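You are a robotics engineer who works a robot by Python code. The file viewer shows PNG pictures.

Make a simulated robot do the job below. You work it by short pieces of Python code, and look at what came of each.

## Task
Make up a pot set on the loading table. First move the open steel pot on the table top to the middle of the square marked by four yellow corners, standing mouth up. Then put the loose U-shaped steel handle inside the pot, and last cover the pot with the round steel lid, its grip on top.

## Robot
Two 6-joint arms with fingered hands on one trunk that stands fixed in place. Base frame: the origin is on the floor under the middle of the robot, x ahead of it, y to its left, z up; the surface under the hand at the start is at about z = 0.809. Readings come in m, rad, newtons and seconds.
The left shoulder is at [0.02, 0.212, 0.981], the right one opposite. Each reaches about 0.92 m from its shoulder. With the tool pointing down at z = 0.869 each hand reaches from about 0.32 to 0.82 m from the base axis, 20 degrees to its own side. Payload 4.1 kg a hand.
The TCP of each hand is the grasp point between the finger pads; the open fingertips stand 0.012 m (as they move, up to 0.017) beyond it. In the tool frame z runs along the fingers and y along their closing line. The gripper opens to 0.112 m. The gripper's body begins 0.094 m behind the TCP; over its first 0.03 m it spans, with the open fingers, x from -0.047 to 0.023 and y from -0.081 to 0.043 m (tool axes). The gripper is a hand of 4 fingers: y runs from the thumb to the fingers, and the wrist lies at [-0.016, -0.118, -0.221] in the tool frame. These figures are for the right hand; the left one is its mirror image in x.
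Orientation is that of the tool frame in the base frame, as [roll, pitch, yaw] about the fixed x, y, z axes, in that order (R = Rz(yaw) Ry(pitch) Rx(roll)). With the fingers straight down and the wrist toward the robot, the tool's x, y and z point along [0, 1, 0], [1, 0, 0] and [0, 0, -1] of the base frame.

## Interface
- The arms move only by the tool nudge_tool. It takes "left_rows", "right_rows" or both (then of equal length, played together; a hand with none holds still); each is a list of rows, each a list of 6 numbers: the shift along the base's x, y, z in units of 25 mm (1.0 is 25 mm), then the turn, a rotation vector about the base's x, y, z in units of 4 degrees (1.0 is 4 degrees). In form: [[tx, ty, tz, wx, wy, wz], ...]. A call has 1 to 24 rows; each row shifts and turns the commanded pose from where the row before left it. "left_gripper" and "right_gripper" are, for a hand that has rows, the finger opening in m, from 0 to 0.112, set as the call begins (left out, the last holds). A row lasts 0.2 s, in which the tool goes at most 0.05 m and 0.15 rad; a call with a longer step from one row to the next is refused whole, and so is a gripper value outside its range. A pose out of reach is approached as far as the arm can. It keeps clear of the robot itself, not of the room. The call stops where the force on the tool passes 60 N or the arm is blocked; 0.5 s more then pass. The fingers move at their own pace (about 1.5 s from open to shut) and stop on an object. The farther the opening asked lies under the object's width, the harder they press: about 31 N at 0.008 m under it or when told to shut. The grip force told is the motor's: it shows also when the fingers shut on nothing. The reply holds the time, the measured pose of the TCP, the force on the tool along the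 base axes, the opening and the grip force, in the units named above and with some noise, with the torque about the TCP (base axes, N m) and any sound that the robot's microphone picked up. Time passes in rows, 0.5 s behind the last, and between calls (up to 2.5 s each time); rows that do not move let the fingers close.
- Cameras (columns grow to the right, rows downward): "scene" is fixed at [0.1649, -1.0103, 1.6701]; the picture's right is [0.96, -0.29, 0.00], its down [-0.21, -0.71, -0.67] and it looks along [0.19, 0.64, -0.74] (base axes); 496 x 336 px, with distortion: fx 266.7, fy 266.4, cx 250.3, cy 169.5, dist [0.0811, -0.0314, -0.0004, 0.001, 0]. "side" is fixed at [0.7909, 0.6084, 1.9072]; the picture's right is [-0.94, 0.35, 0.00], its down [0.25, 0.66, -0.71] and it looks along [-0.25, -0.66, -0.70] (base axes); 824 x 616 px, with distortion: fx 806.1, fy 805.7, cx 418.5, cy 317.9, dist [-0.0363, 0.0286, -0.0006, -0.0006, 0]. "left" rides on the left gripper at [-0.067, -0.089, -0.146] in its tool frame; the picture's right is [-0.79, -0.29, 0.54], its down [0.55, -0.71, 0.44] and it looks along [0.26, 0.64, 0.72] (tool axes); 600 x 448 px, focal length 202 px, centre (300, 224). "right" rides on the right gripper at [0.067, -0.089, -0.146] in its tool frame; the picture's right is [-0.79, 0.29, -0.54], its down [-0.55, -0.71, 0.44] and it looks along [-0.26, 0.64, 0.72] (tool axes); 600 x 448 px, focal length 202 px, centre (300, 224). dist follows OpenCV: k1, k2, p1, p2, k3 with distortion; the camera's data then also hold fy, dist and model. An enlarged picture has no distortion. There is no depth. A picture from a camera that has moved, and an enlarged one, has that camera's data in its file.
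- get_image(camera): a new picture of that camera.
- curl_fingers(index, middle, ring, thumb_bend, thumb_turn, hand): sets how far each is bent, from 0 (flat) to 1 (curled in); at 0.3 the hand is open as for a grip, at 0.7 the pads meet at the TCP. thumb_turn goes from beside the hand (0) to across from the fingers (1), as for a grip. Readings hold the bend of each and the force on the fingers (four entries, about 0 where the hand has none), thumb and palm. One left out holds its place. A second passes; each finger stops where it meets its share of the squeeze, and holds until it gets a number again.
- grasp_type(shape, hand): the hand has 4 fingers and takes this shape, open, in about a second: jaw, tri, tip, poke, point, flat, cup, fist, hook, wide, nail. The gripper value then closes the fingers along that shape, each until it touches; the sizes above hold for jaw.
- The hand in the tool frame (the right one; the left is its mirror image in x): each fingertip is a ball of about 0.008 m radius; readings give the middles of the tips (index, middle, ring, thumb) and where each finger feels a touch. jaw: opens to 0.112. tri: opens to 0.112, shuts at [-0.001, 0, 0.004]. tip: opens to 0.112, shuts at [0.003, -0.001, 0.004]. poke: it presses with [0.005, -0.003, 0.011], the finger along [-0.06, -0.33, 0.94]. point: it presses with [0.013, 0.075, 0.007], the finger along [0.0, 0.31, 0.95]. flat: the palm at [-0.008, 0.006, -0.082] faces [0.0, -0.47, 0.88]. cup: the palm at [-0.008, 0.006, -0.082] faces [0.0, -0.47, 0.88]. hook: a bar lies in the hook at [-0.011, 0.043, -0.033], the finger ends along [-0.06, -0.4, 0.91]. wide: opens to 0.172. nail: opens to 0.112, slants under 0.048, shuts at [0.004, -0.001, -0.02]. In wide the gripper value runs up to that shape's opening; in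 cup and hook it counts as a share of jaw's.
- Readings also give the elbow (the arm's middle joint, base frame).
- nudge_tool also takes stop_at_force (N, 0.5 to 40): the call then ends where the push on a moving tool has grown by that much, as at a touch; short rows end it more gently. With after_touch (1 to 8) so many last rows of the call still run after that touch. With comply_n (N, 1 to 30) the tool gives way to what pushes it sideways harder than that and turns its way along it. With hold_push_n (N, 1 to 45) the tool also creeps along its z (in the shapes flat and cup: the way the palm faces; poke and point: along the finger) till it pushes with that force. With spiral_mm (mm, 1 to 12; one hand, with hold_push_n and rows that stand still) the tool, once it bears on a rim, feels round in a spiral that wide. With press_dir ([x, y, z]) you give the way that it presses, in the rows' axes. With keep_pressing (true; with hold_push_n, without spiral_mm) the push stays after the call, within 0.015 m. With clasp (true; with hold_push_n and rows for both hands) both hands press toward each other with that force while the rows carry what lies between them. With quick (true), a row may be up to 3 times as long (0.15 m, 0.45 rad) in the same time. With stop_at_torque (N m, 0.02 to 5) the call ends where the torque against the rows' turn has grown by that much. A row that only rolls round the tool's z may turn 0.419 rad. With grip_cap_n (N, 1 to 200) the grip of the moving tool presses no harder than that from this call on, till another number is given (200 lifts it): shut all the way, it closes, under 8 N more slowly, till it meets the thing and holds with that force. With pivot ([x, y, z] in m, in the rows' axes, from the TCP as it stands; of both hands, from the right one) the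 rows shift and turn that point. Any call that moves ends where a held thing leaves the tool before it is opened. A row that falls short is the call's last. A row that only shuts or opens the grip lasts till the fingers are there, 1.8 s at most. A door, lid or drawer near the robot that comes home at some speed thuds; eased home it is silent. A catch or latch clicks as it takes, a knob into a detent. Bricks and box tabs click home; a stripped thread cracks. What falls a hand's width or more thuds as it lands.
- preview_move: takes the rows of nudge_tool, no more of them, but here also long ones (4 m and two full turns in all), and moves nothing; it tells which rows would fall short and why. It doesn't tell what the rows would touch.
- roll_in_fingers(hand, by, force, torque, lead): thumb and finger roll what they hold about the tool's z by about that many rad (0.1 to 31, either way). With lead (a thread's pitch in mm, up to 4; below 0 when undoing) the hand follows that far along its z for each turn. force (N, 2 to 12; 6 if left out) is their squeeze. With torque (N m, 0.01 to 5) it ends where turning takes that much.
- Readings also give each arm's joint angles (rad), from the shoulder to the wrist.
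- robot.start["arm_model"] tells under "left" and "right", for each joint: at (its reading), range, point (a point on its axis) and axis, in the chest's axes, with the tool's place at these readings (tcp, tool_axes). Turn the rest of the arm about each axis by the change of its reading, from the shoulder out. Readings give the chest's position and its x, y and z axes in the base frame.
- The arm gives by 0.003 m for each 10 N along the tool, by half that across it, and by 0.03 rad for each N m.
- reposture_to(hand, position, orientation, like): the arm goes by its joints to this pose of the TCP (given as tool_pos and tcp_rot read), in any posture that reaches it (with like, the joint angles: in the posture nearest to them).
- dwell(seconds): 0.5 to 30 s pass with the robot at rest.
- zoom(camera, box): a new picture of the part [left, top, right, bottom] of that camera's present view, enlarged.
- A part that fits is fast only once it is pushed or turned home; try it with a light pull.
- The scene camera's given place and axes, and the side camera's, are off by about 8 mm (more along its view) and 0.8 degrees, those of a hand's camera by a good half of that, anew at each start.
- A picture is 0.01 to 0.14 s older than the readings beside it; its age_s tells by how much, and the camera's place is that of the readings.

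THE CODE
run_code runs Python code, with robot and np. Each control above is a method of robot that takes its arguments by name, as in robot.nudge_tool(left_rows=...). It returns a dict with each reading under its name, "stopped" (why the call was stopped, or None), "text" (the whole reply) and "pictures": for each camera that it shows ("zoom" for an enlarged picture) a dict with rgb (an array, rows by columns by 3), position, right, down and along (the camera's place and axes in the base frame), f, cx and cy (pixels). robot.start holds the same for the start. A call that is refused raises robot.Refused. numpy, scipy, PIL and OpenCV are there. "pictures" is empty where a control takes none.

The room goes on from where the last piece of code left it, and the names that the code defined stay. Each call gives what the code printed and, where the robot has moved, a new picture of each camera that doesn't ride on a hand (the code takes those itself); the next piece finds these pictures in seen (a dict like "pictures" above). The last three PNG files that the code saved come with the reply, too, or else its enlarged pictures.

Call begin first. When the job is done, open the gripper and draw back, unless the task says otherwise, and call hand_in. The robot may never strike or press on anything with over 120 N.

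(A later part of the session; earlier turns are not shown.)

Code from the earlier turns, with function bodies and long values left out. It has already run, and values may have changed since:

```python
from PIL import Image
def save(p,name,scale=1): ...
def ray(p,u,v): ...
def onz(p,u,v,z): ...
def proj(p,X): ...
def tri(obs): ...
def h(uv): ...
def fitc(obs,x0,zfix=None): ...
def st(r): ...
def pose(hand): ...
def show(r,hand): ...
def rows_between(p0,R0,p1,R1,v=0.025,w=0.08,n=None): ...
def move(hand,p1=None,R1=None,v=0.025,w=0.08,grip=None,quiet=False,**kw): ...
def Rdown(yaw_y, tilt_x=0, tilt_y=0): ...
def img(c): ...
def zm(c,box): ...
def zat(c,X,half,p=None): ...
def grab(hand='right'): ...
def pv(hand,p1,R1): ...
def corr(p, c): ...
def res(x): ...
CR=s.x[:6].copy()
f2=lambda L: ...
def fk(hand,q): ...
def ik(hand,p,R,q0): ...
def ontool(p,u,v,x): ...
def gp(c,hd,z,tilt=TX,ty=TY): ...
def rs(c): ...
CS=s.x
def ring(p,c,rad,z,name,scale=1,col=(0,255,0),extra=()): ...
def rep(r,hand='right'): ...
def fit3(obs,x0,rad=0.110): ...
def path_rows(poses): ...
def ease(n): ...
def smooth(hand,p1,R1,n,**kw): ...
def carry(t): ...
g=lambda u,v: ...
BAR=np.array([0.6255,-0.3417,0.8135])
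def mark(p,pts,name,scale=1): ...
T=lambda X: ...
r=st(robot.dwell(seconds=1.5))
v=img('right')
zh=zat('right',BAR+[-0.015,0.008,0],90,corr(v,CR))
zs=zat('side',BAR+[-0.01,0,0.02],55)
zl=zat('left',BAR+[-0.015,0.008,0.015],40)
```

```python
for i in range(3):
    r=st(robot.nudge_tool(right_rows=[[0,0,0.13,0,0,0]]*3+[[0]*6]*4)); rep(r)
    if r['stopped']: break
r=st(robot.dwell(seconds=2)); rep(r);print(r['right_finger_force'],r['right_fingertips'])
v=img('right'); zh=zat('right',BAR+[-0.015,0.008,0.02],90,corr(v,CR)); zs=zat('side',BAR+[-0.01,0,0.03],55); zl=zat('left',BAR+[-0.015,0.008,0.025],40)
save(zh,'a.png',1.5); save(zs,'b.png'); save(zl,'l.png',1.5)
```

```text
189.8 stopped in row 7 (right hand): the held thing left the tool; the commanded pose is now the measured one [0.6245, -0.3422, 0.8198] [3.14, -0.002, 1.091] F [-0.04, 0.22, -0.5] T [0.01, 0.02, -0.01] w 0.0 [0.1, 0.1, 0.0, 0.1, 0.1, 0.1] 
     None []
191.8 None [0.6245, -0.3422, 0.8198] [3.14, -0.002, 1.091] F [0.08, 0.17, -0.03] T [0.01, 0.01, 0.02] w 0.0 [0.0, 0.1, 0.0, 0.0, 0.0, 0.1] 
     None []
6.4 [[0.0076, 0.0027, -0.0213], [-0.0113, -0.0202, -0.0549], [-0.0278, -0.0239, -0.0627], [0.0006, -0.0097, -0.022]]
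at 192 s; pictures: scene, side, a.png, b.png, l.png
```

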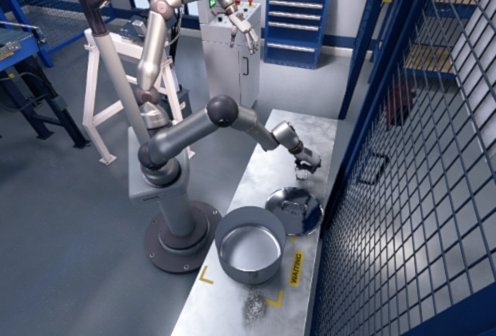

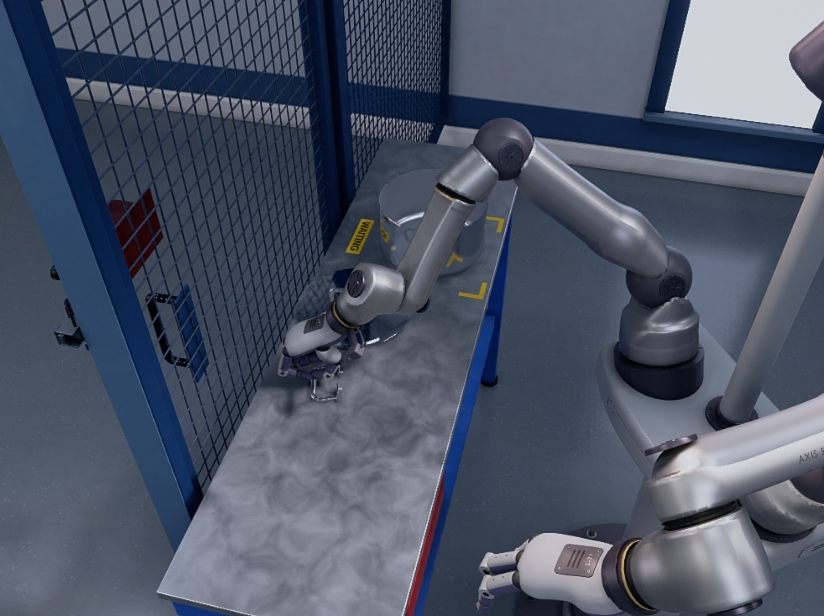

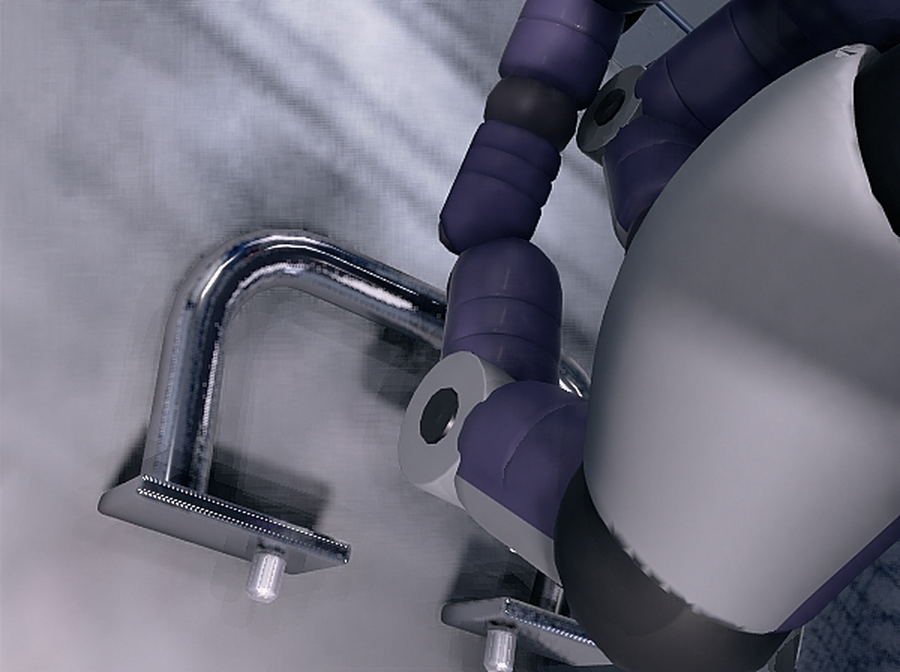

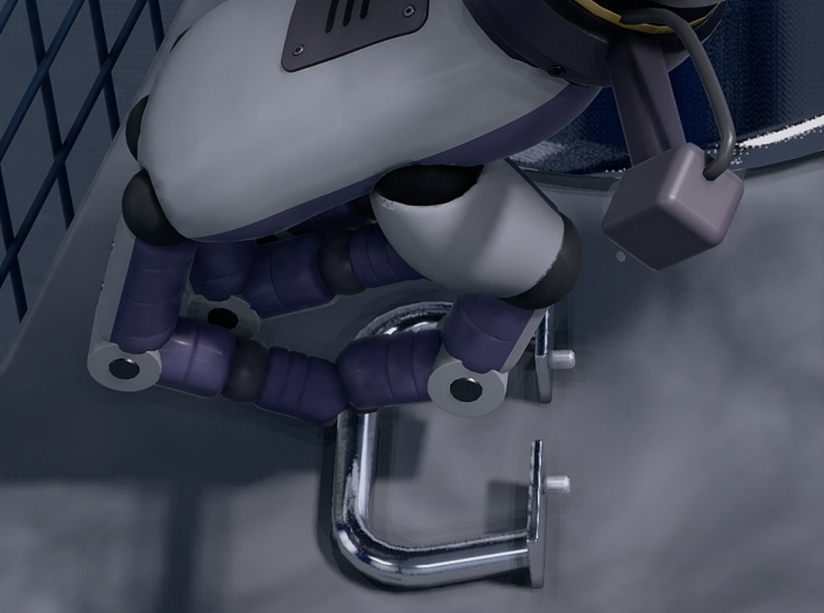

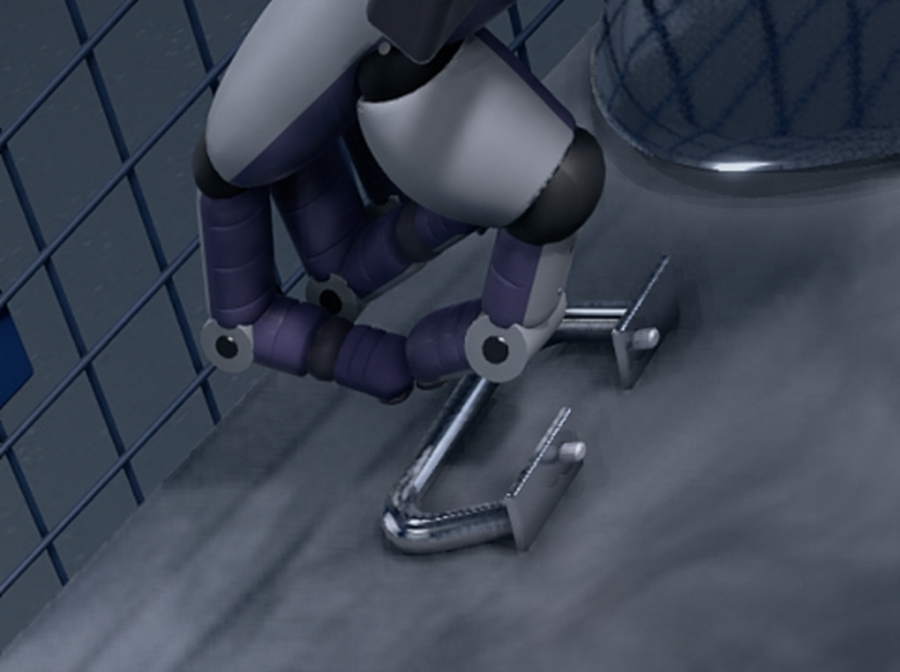

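```python
r=move('right',pose('right')[0]+[0,0,0.06],v=0.015,quiet=True)
r=st(robot.grasp_type(shape='tip',hand='right'))
r=st(robot.nudge_tool(right_rows=[[0]*6]*6,right_gripper=0.0,grip_cap_n=200)); print(r['right_fingertips'],r['right_grip_width'])
r=st(robot.nudge_tool(right_rows=[[0]*6]*6,right_gripper=0.003)); print(r['right_fingertips'],r['right_grip_width'])
r=st(robot.nudge_tool(right_rows=[[0]*6]*6,right_gripper=0.022)); print(r['right_fingertips'],r['right_grip_width'])
r=move('right',[0.585,-0.362,0.865],Rdown(-16,0),v=0.01)
HCn=np.array([0.595,-0.327,0.818])
v=img('right'); zh=zat('right',HCn,80,corr(v,CR)); zs=zat('side',HCn+[0,0,0.01],50); zl=zat('left',HCn+[0,0,0.01],40)
save(zh,'a.png',1.5); save(zs,'b.png'); save(zl,'l.png',1.5)
```

```text
[[0.0061, -0.0021, 0.0024], [-0.0105, -0.0139, -0.0372], [-0.0267, -0.0254, -0.0592], [-0.0024, -0.0074, 0.0029]] 0.0
[[0.0066, 0.0091, 0.0039], [-0.0103, -0.0158, -0.0354], [-0.027, -0.0213, -0.0445], [0.0005, -0.0103, 0.0029]] 0.0054
[[0.0086, 0.0175, 0.0043], [-0.0103, -0.0158, -0.0354], [-0.027, -0.0213, -0.0445], [0.0005, -0.0189, 0.0032]] 0.0231
t 204.2 stopped None
   tool_pos [0.5863, -0.3579, 0.8654];   tcp_rot [-3.14, 0.0, 1.292];   wrist_force [0.4, 0.6, -0.2];   torque [0.01, -0.01, 0.01];   grip_width 0.0231;   finger_force 0.0;   bend [0.63, 0.91, 0.94, 0.62, 1.0];   finger forces [0.0, 0.0, 0.0, 0.1, 0.1, 0.0];
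at 204 s; pictures: scene, side, a.png, b.png, l.png
```

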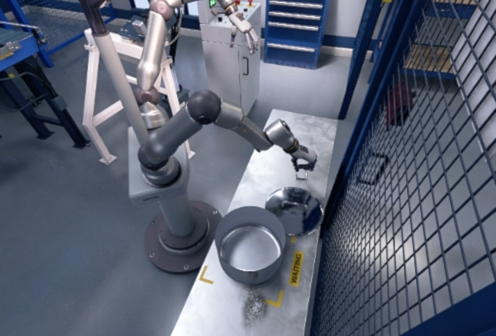

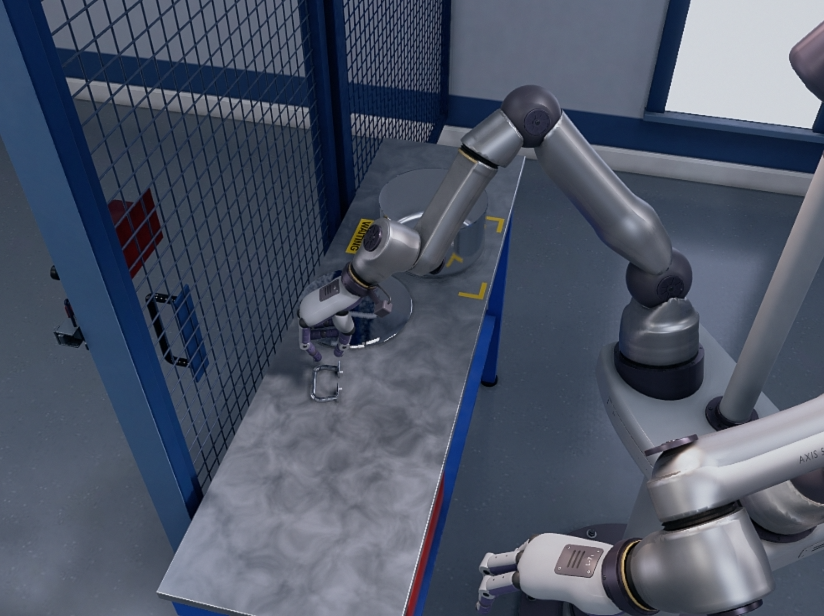

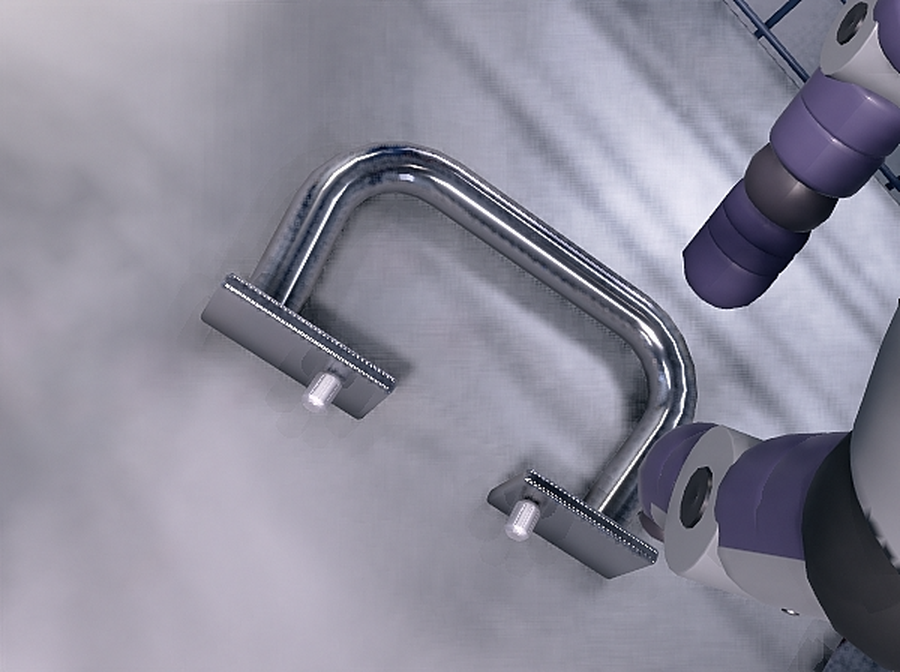

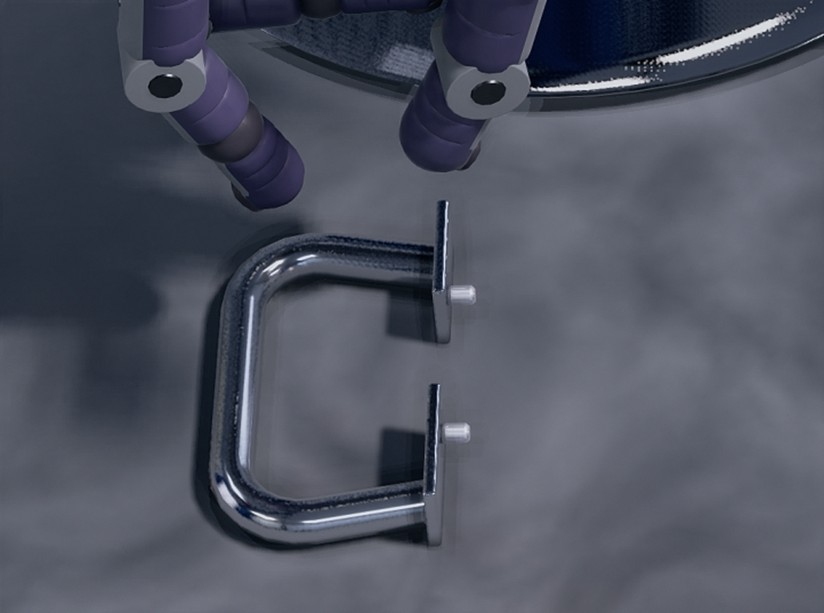

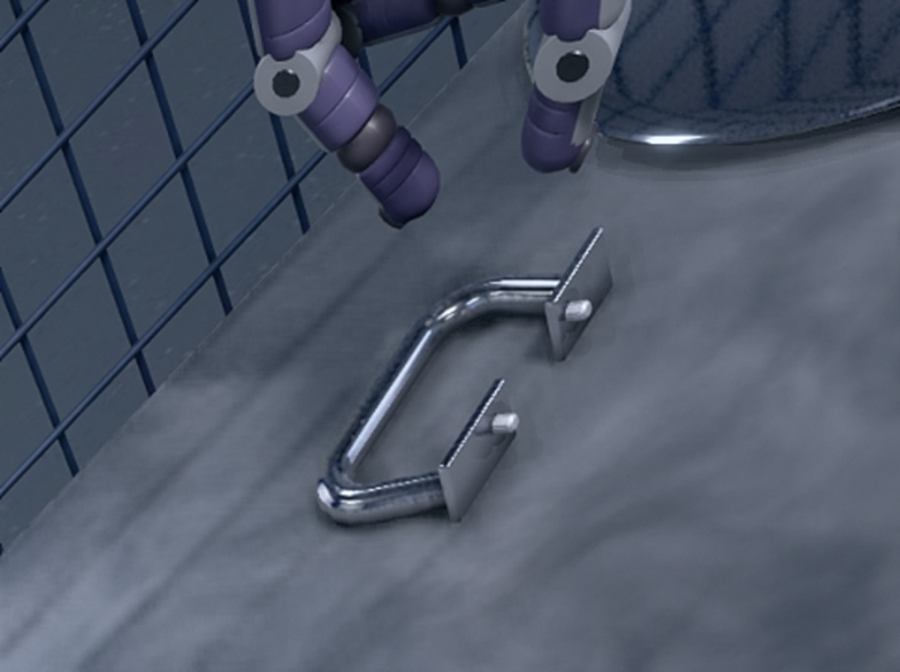

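```python
ZH=corr(zh,CR); ZS=corr(zs,CS); p1,R1=pose('right'); F={}
for n,a_,b_ in [('-out top',(656,557),(444,202)),('-in top',(529,477),(440,290)),('+in top',(393,385),(435,385)),('+out top',(228,281),(429,490)),('pin-',(516,534),(474,295)),('pin+',(315,404),(468,433)),('-in bot',(490,498),(444,343)),('+out bot',(205,318),(434,545)),('index tip',(726,265),(272,176)),('thumb tip',(685,470),(436,138))]:
    X,e=tri([(ZH,*g(*a_)),(ZS,*b_)]); F[n]=X; print(n,X,T(X),round(e[0],4))
print('leg-',T(onz(ZH,*g(612,497),0.8145)),T(onz(ZS,425,264,0.8145)),T(onz(ZS,340,253,0.814)))
print('leg+',T(onz(ZH,*g(278,283),0.8145)),T(onz(ZS,420,500,0.8145)))
```

```text
-out top [ 0.5629 -0.3671  0.8253] [-0.0153 -0.0199  0.0402] 0.0008
-in top [ 0.5716 -0.342   0.8252] [ 0.0113 -0.0185  0.0402] 0.0005
+in top [ 0.581  -0.3161  0.8251] [ 0.0387 -0.0166  0.0403] 0.0006
+out top [ 0.5909 -0.2874  0.8254] [ 0.069  -0.0149  0.04  ] 0.0001
pin- [ 0.5637 -0.3439  0.8185] [ 0.0073 -0.0256  0.047 ] 0.0006
pin+ [ 0.5771 -0.3062  0.8182] [ 0.0472 -0.023   0.0472] 0.0007
-in bot [ 0.5717 -0.3423  0.8074] [ 0.011  -0.0183  0.0581] 0.0005
+out bot [ 0.5909 -0.2875  0.8071] [ 0.069  -0.0149  0.0583] 0.0001
index tip [ 0.6026 -0.3566  0.8597] [0.0057 0.0154 0.0057] 0.0007
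thumb tip [ 0.5668 -0.3513  0.8625] [ 0.0009 -0.0206  0.0029] 0.0002
leg- [-0.0083 -0.0093  0.0509] [-0.0061 -0.0154  0.0509] [-0.0117  0.0035  0.0514]
leg+ [ 0.0625 -0.0062  0.0509] [ 0.0624 -0.0126  0.0509]
at 204 s; pictures: none, as the robot has not moved
```

```python
an=np.radians(-19.4); nh=np.array([np.cos(an),np.sin(an),0]); sh=np.array([-np.sin(an),np.cos(an),0])
pinb=p1+R1@np.array([0.008,-0.0167,0.047])
tg=pinb-0.0108*sh+0.0005*nh; print(tg)
Rt=Rdown(-14.4,0)
r=move('right',[tg[0],tg[1],0.848],Rt,v=0.006,w=0.03,stop_at_force=2)
r=move('right',[tg[0],tg[1],0.829],Rt,v=0.004,stop_at_force=2)
if not r['stopped']:
    r=st(robot.nudge_tool(right_rows=[[0,0,-0.04,0,0,0]]*12,stop_at_force=2)); rep(r)
v=img('right'); zh=zat('right',HCn,80,corr(v,CR)); zs=zat('side',HCn+[-0.01,-0.01,0.01],45); zl=zat('left',HCn+[0,0,0.01],35)
save(zh,'a.png',1.5); save(zs,'b.png'); save(zl,'l.png',1.5)
```

```text
[ 0.5693 -0.3559  0.8184]
t 205.6 stopped None
   tool_pos [0.5687, -0.3568, 0.8482];   tcp_rot [3.141, 0.003, 1.317];   wrist_force [0.0, 0.3, 0.0];   torque [0.01, 0.03, -0.02];   grip_width 0.0231;   finger_force 0.0;   bend [0.63, 0.91, 0.94, 0.62, 1.0];   finger forces [0.0, 0.0, 0.0, 0.1, 0.0, 0.0];
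t 207.0 stopped None
   tool_pos [0.5697, -0.356, 0.8279];   tcp_rot [-3.141, -0.008, 1.319];   wrist_force [0.3, 0.7, 0.0];   torque [0.03, 0.01, 0.01];   grip_width 0.0231;   finger_force 0.1;   bend [0.63, 0.91, 0.94, 0.62, 1.0];   finger forces [0.0, 0.0, 0.0, 0.0, 0.0, 0.0];
209.3 stopped in row 9 (right hand): the force on the tool changed by as much as was asked; the commanded pose now lies on the row's line, as far along as the tool got [0.569, -0.3567, 0.8218] [-3.141, -0.008, 1.319] F [0.0, 0.3, 0.1] T [-0.01, 0.02, 0.03] w 0.0232 [0.1, 0.0, 0.0, 0.0, 0.5, 0.0] 
     [None, None, None, [0.0053, -0.0228, 0.0136]] []
at 209 s; pictures: scene, side, a.png, b.png, l.png
```

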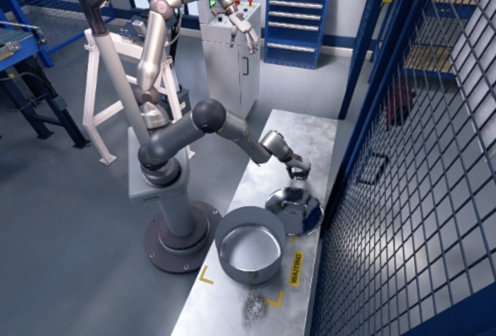

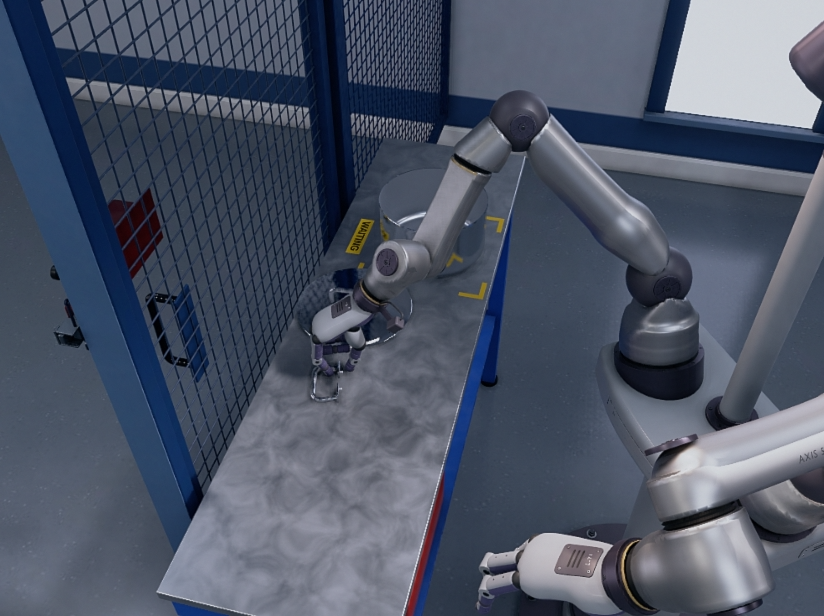

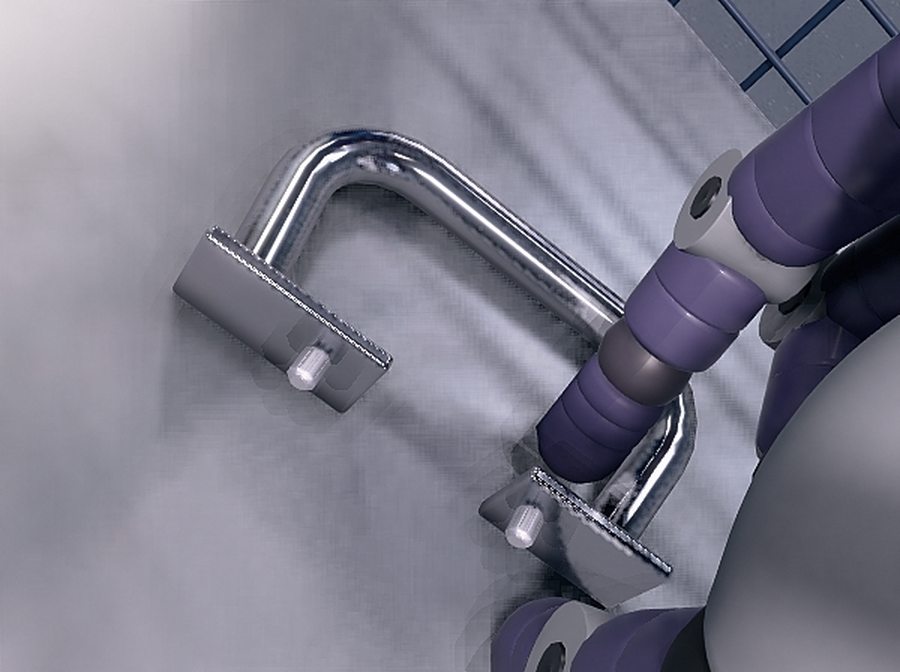

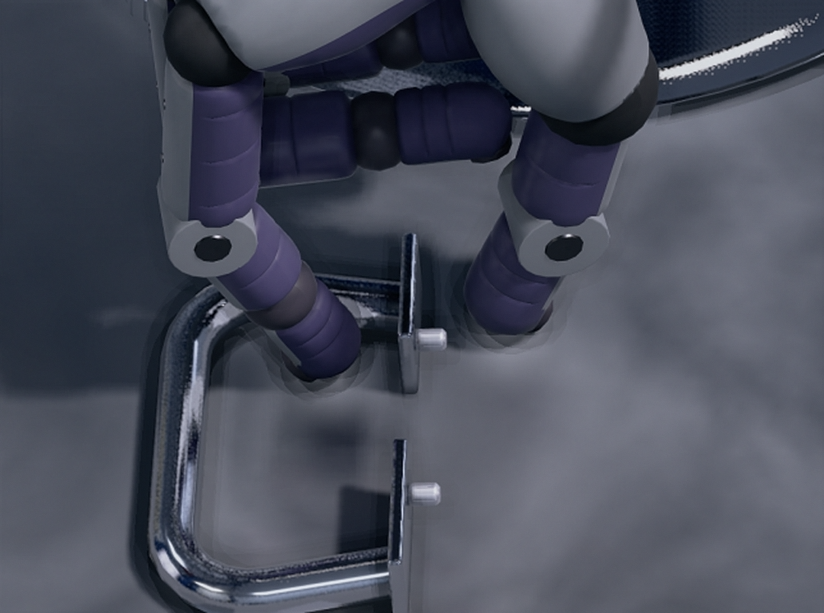

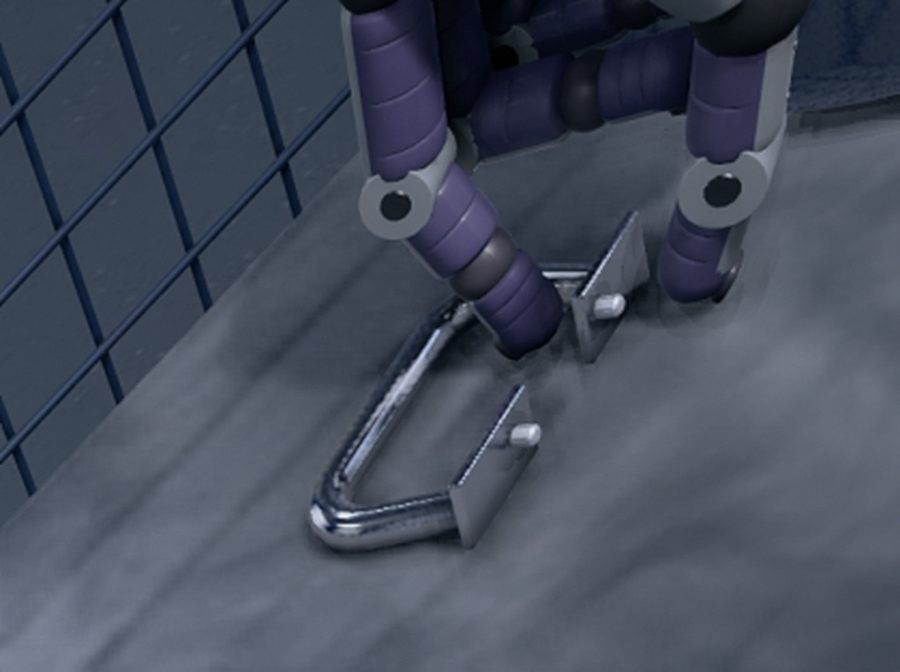

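```python
r=st(robot.nudge_tool(right_rows=[[0]*6]*10,right_gripper=0.0,grip_cap_n=15)); rep(r); print(r['right_finger_force'],r['right_fingertips'])
v=img('right'); zh=zat('right',HCn+[-0.015,-0.01,0],80,corr(v,CR)); zs=zat('side',HCn+[-0.01,-0.01,0.01],45); zl=zat('left',HCn+[0,0,0.01],35)
save(zh,'a.png',1.5); save(zs,'b.png'); save(zl,'l.png',1.5)
```

```text
212.4 None [0.5691, -0.3567, 0.8218] [-3.141, -0.008, 1.319] F [-0.04, 0.18, 1.04] T [-0.01, 0.01, 0.0] w 0.0 [13.4, 0.0, 0.0, 0.0, 12.8, 0.0] 
     [[0.0036, -0.0006, 0.0038], None, None, [0.0008, -0.0055, 0.003]] []
14.9 [[0.0056, 0.0016, 0.0036], [-0.0113, -0.0155, -0.0411], [-0.0275, -0.0235, -0.0633], [0.0003, -0.0094, 0.0023]]
at 212 s; pictures: scene, side, a.png, b.png, l.png
```

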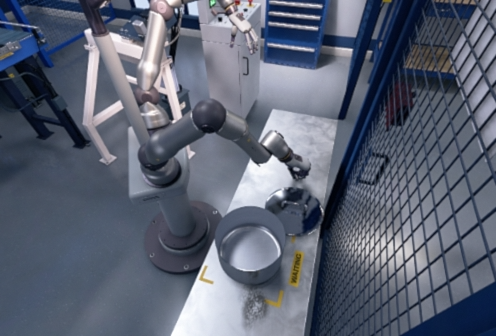

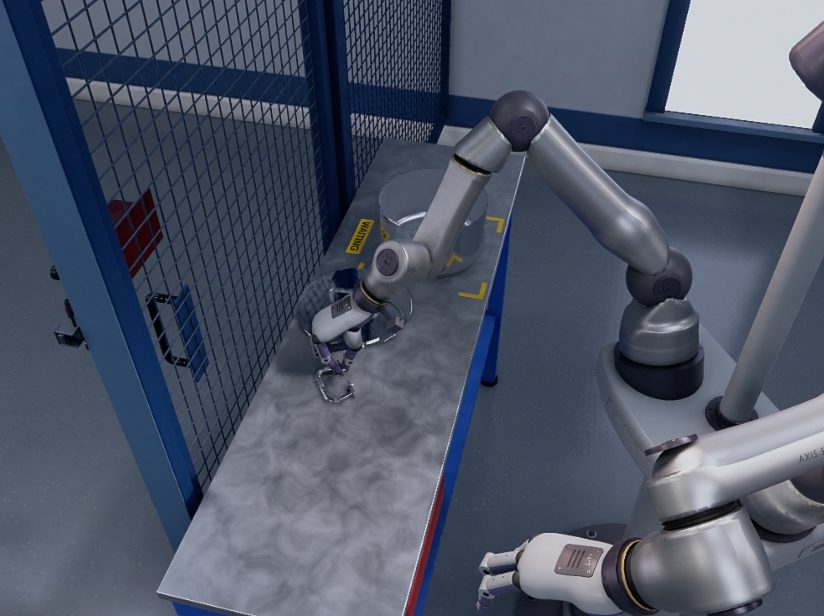

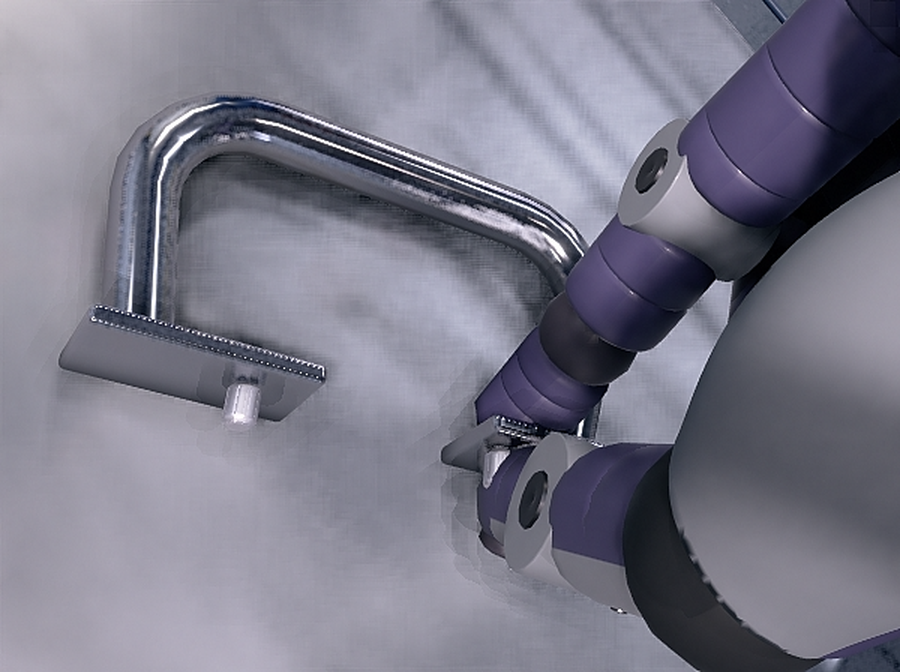

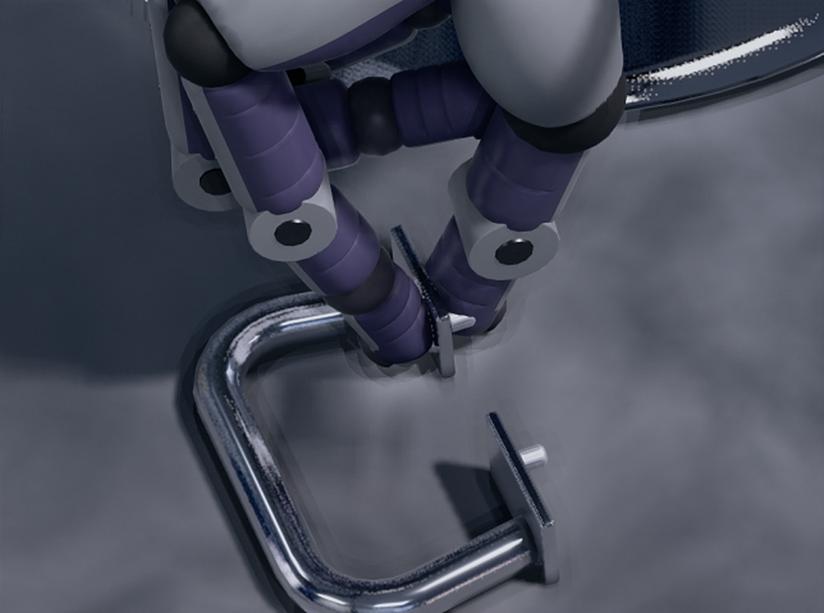

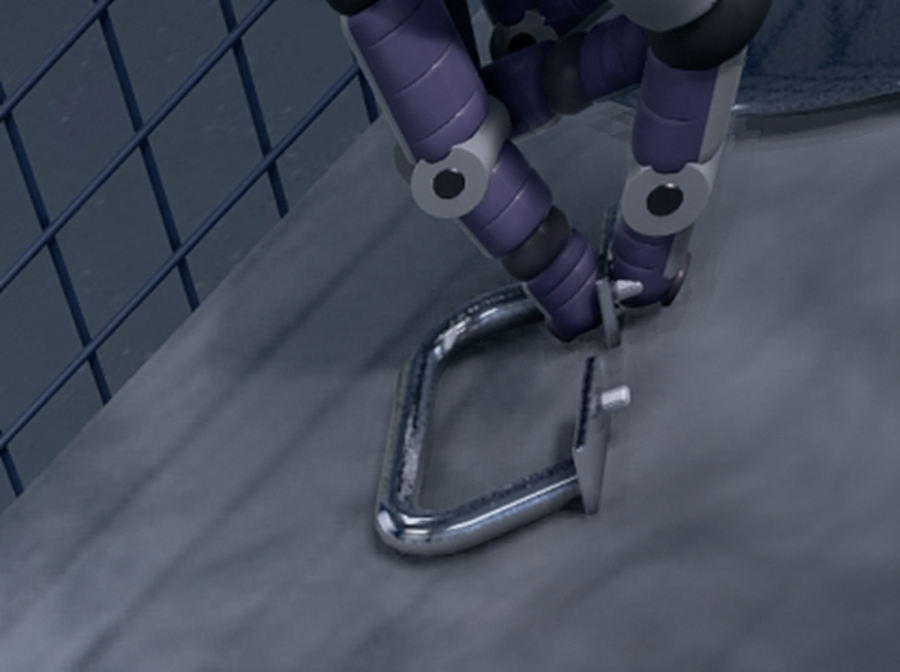

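```python
r=st(robot.nudge_tool(right_rows=[[0]*6]*4,right_gripper=0.0,grip_cap_n=22)); rep(r); print(r['right_finger_force'],r['right_fingertips'])
for i in range(2):
    r=st(robot.nudge_tool(right_rows=[[0,0,0.1,0,0,0]]*3+[[0]*6]*4)); rep(r)
    if r['stopped']: break
r=st(robot.dwell(seconds=2)); rep(r);print(r['right_finger_force'],r['right_fingertips'])
v=img('right'); zh=zat('right',HCn+[-0.015,-0.01,0.01],80,corr(v,CR)); zs=zat('side',HCn+[-0.015,-0.005,0.015],50); zl=zat('left',HCn+[0,0,0.01],35)
save(zh,'a.png',1.5); save(zs,'b.png'); save(zl,'l.png',1.5)
```

```text
213.4 None [0.5691, -0.3567, 0.8218] [3.14, -0.008, 1.318] F [0.1, -0.01, 0.07] T [0.0, -0.08, -0.04] w 0.0 [20.6, 0.0, 0.1, 0.0, 19.2, 0.1] 
     [[0.0045, -0.001, 0.0044], None, None, [0.001, -0.0042, 0.0035]] []
22.3 [[0.0056, 0.0016, 0.0036], [-0.0108, -0.0156, -0.0451], [-0.0275, -0.0235, -0.0633], [-0.0012, -0.0091, 0.0024]]
214.9 None [0.5694, -0.3557, 0.8293] [-3.141, -0.008, 1.319] F [0.03, -0.16, -0.69] T [-0.01, -0.03, 0.01] w 0.0 [21.7, 0.1, 0.0, 0.0, 18.9, 0.0] 
     [[0.003, 0.0003, 0.0037], None, None, [-0.0005, -0.0033, 0.0035]] []
216.4 None [0.5691, -0.3555, 0.8374] [-3.141, -0.008, 1.319] F [-0.17, 0.14, -0.73] T [-0.05, 0.02, 0.01] w 0.0 [22.7, 0.0, 0.0, 0.0, 19.9, 0.0] 
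     [[0.0033, 0.0007, 0.0044], None, None, [0.0008, -0.0039, 0.0029]] []
218.4 None [0.569, -0.3555, 0.8374] [-3.141, -0.008, 1.319] F [0.03, 0.0, -0.84] T [-0.03, 0.0, -0.02] w 0.0 [25.3, 0.0, 0.0, 0.1, 21.1, 0.0] 
     [[0.0047, 0.0003, 0.0042], None, None, [0.0014, -0.0045, 0.0027]] []
22.5 [[0.0059, 0.0021, 0.004], [-0.0109, -0.0196, -0.0518], [-0.0275, -0.0235, -0.0633], [-0.0022, -0.0078, 0.0023]]
at 218 s; pictures: scene, side, a.png, b.png, l.png
```

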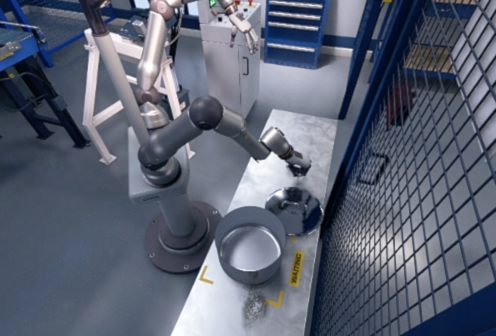

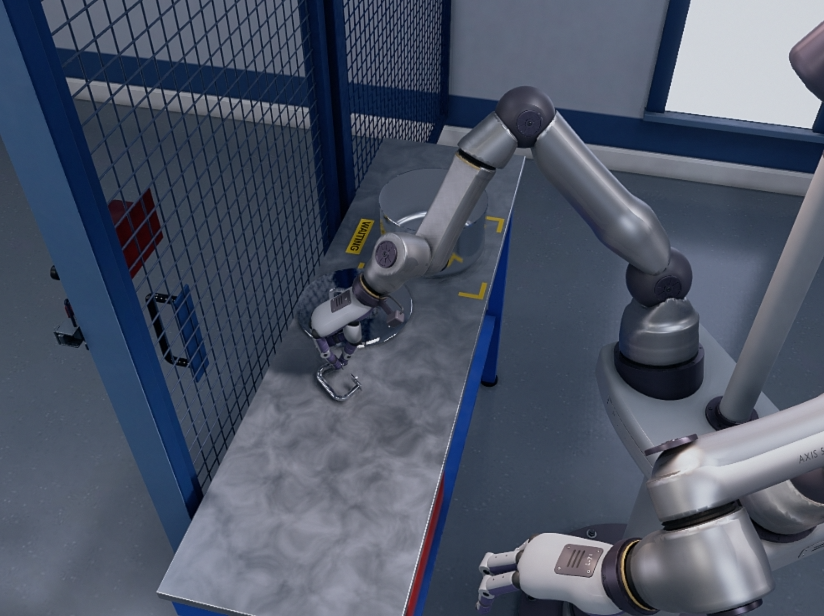

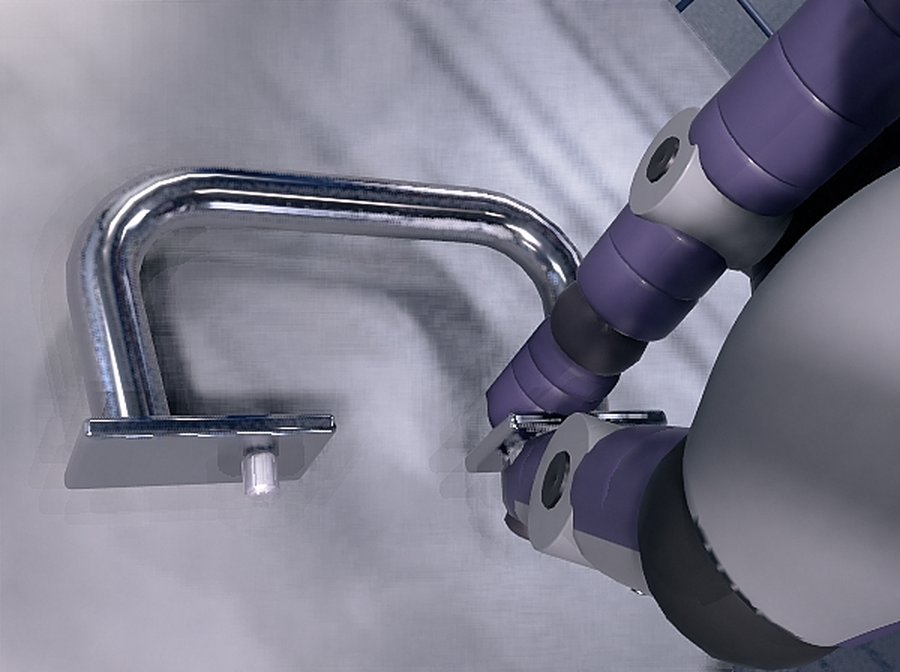

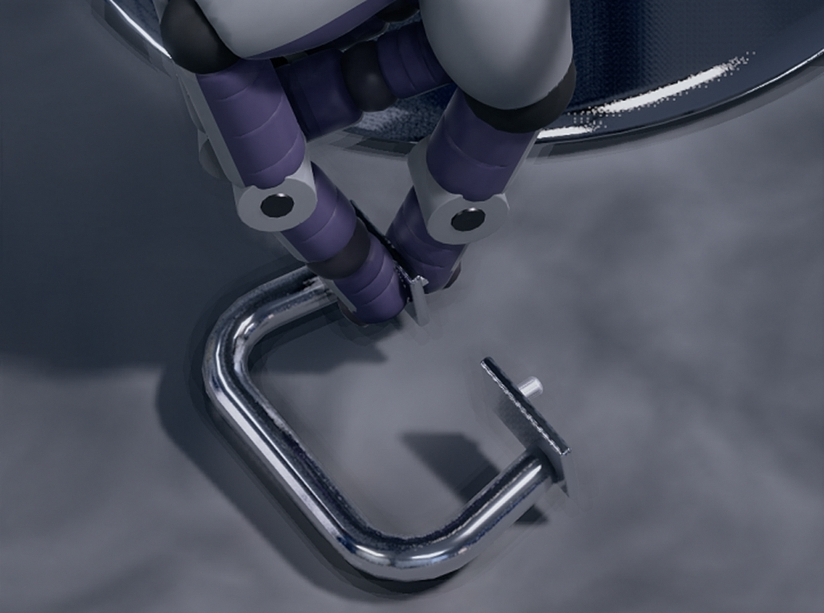

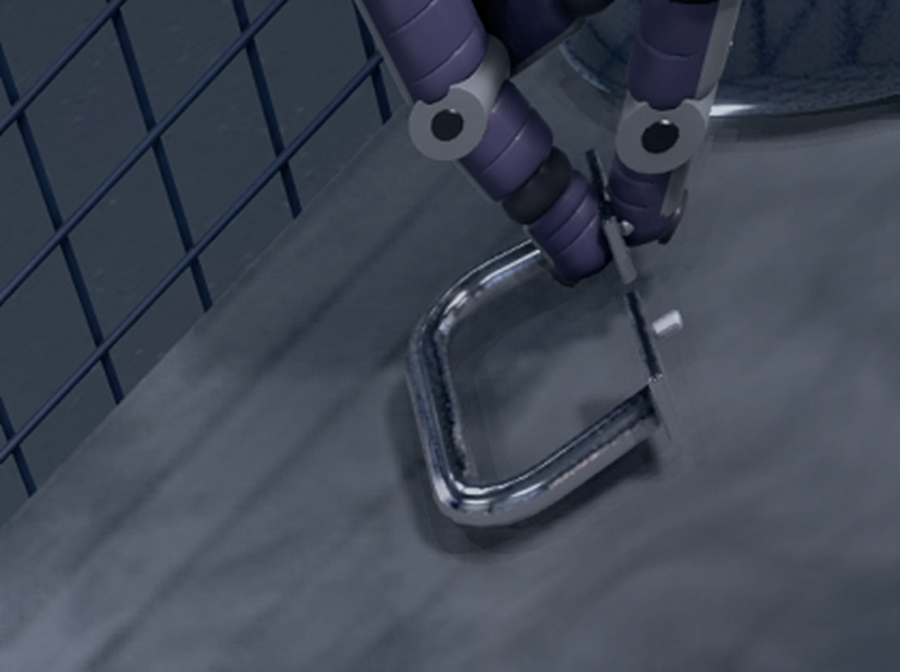

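```python
r=st(robot.nudge_tool(right_rows=[[0]*6]*4,grip_cap_n=14)); rep(r); print(r['right_finger_force'],r['right_fingertips'])
r=st(robot.nudge_tool(right_rows=[[0,0,0.1,0,0,0]]*3+[[0]*6]*4)); rep(r)
box=[215,210,375,330]
i1=zm('right',box)
for i in range(2):
    r=st(robot.dwell(seconds=4)); rep(r);print(r['right_finger_force'],r['right_fingertips'])
i2=zm('right',box)
Image.fromarray(np.hstack([i1['rgb'],i2['rgb']])).save('a.png')
zs=zat('side',HCn+[-0.015,-0.005,0.02],50); zl=zat('left',HCn+[0,0,0.015],35); save(zs,'b.png'); save(zl,'l.png',1.5)
```

```text
219.5 None [0.569, -0.3555, 0.8373] [-3.141, -0.008, 1.319] F [0.0, -0.04, -0.58] T [-0.05, 0.01, -0.02] w 0.0 [20.0, 0.0, 0.0, 0.1, 15.6, 0.0] 
     [[0.0039, 0.0001, 0.0041], None, None, [0.0024, -0.0041, 0.0029]] []
13.6 [[0.0059, 0.0021, 0.004], [-0.0107, -0.0196, -0.0531], [-0.0275, -0.0235, -0.0633], [-0.0012, -0.0098, 0.002]]
221.0 None [0.57, -0.3558, 0.8444] [-3.141, -0.008, 1.319] F [-0.03, -0.29, -0.8] T [-0.03, -0.01, 0.02] w 0.0 [18.8, 0.0, 0.0, 0.0, 15.1, 0.1] 
     [[0.0036, -0.0001, 0.0047], None, None, [0.0023, -0.0035, 0.0025]] []
225.0 None [0.57, -0.3558, 0.8443] [-3.141, -0.008, 1.319] F [-0.12, 0.1, -0.79] T [-0.04, 0.0, -0.04] w 0.0 [18.8, 0.0, 0.1, 0.0, 15.0, 0.1] 
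     [[0.0033, 0.0, 0.0041], None, None, [0.0018, -0.0039, 0.0032]] []
13.9 [[0.0059, 0.0021, 0.004], [-0.0107, -0.0196, -0.0531], [-0.0275, -0.0235, -0.0633], [-0.0001, -0.0088, 0.0029]]
229.0 None [0.57, -0.3558, 0.8443] [-3.141, -0.008, 1.319] F [0.01, -0.04, -0.69] T [-0.01, 0.03, 0.0] w 0.0 [18.7, 0.0, 0.0, 0.0, 15.0, 0.0] 
     [[0.0044, -0.0001, 0.0038], None, None, [0.0021, -0.003, 0.0029]] []
14.0 [[0.0059, 0.0021, 0.004], [-0.0107, -0.0196, -0.0531], [-0.0275, -0.0235, -0.0633], [-0.0001, -0.0088, 0.0029]]
at 229 s; pictures: scene, side, a.png, b.png, l.png
```

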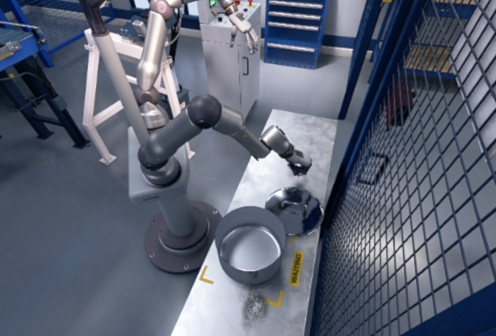

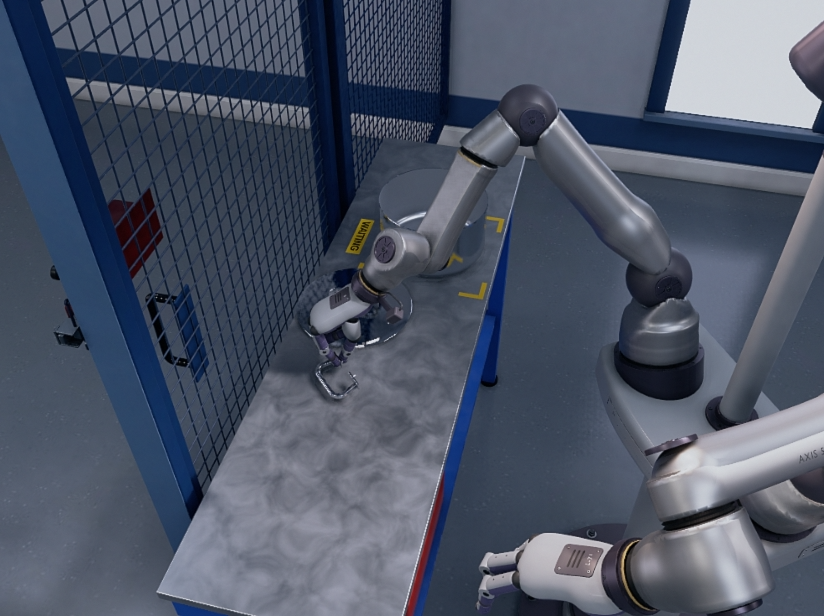

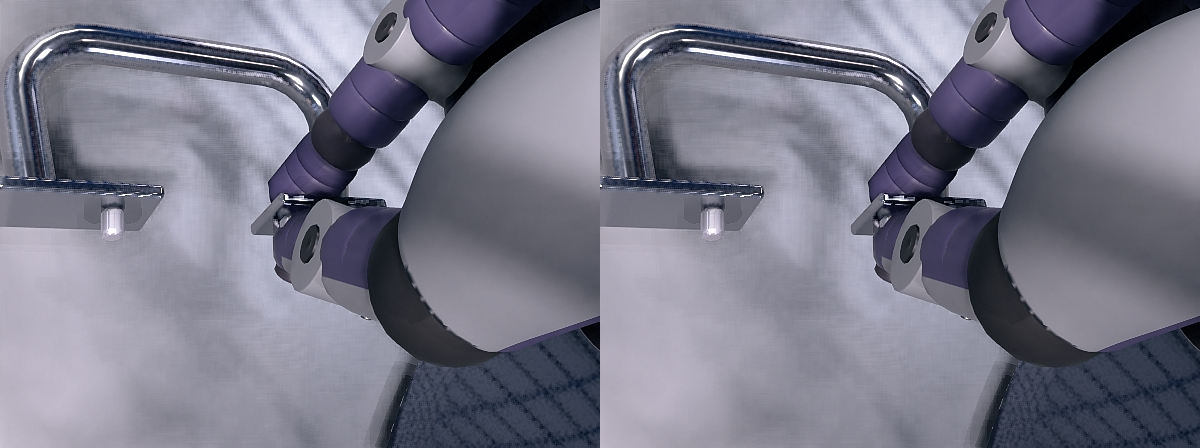

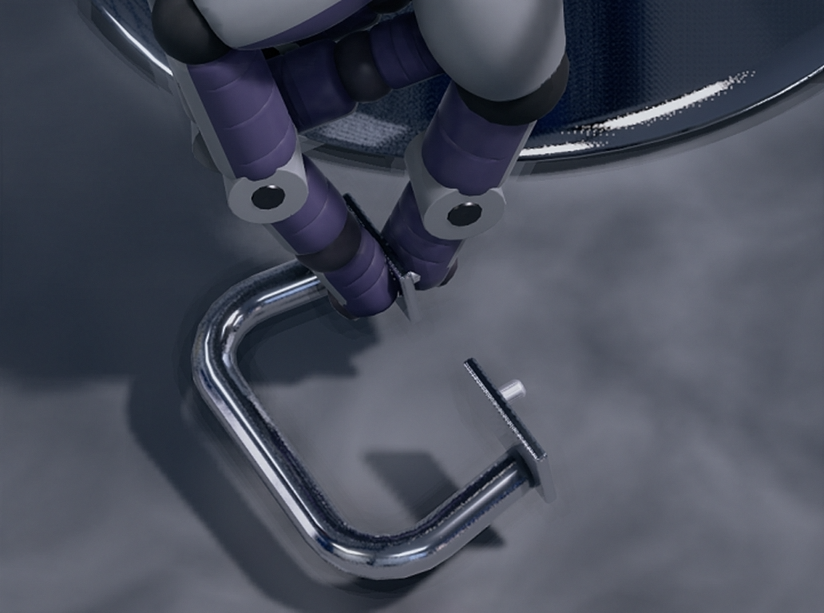

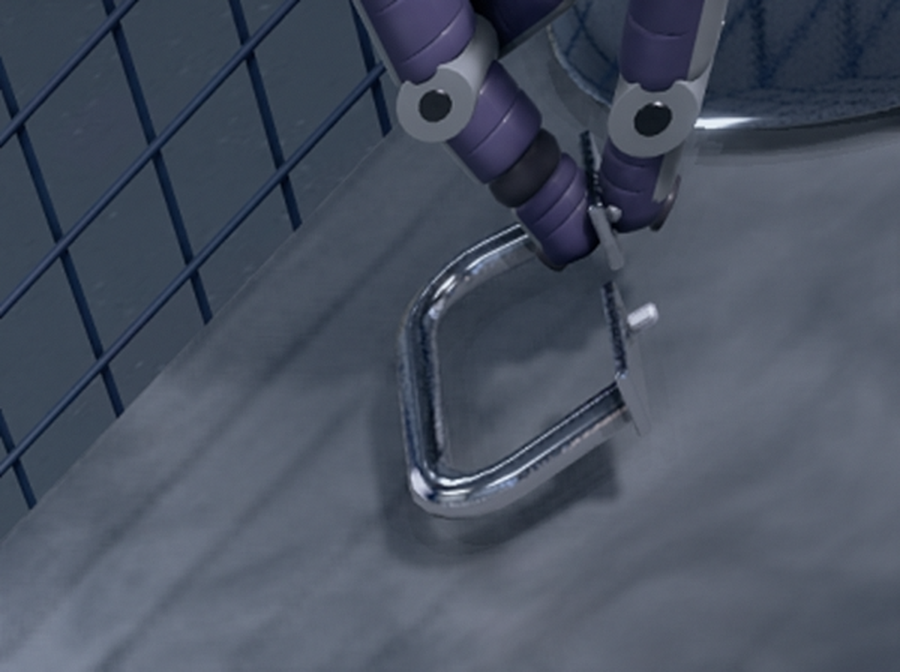

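```python
r=st(robot.nudge_tool(right_rows=[[0,0,0.13,0,0,0]]*6+[[0]*6]*4)); rep(r)
r=st(robot.dwell(seconds=2)); rep(r)
i3=zm('right',box); Image.fromarray(np.hstack([i2['rgb'],i3['rgb']])).save('c.png')
p1,R1=pose('right'); v=img('right'); zh=zat('right',p1+R1@[0.03,0,0.015],80,corr(v,CR)); zs=zat('side',p1+R1@[0.03,0,0.01],50); save(zh,'a.png',1.5); save(zs,'b.png')
qq=r['right_joint angles']; print(qq)
for t,z in [(0,0.99),(0.25,1.0),(0.5,1.0),(0.75,1.0),(1,1.0),(1,0.84)]:
    qq,e=ik('right',np.r_[p1[:2]*(1-t)+t*np.array([0.245,-0.615]),z],Rdown(-14.4-t*85,0),qq); print(t,qq.round(2),round(e,4))
```

```text
231.1 None [0.5684, -0.3572, 0.8643] [-3.141, -0.008, 1.319] F [0.08, -0.17, -0.98] T [-0.02, 0.0, -0.02] w 0.0 [18.7, 0.0, 0.1, 0.0, 15.0, 0.0] 
     [[0.0044, 0.0001, 0.0041], None, None, [0.0017, -0.0036, 0.0032]] []
233.1 None [0.5684, -0.3572, 0.8643] [-3.141, -0.008, 1.319] F [0.05, -0.05, -0.85] T [0.01, 0.02, 0.0] w 0.0 [18.7, 0.1, 0.0, 0.0, 15.0, 0.0] 
     [[0.0034, -0.0006, 0.0034], None, None, [0.0022, -0.0041, 0.0031]] []
[0.271, 0.463, 0.0, 2.049, -2.072, 0.278, 1.859]
0 [ 0.03  0.31  0.    1.85 -1.01  0.49  0.9 ] 0.0
0.25 [ 0.11  0.13  0.    2.06 -1.23  0.61  1.35] 0.0
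0.5 [ 0.23 -0.    0.    2.19 -1.29  0.75  1.62] 0.0
0.75 [ 0.39 -0.08  0.    2.22 -1.26  0.85  1.77] 0.0
1 [ 0.6  -0.1   0.    2.16 -1.19  0.93  1.86] 0.0
1 [ 0.87  0.17  0.    2.41 -1.87  0.7   2.56] 0.0
at 233 s; pictures: scene, side, c.png, a.png, b.png
```

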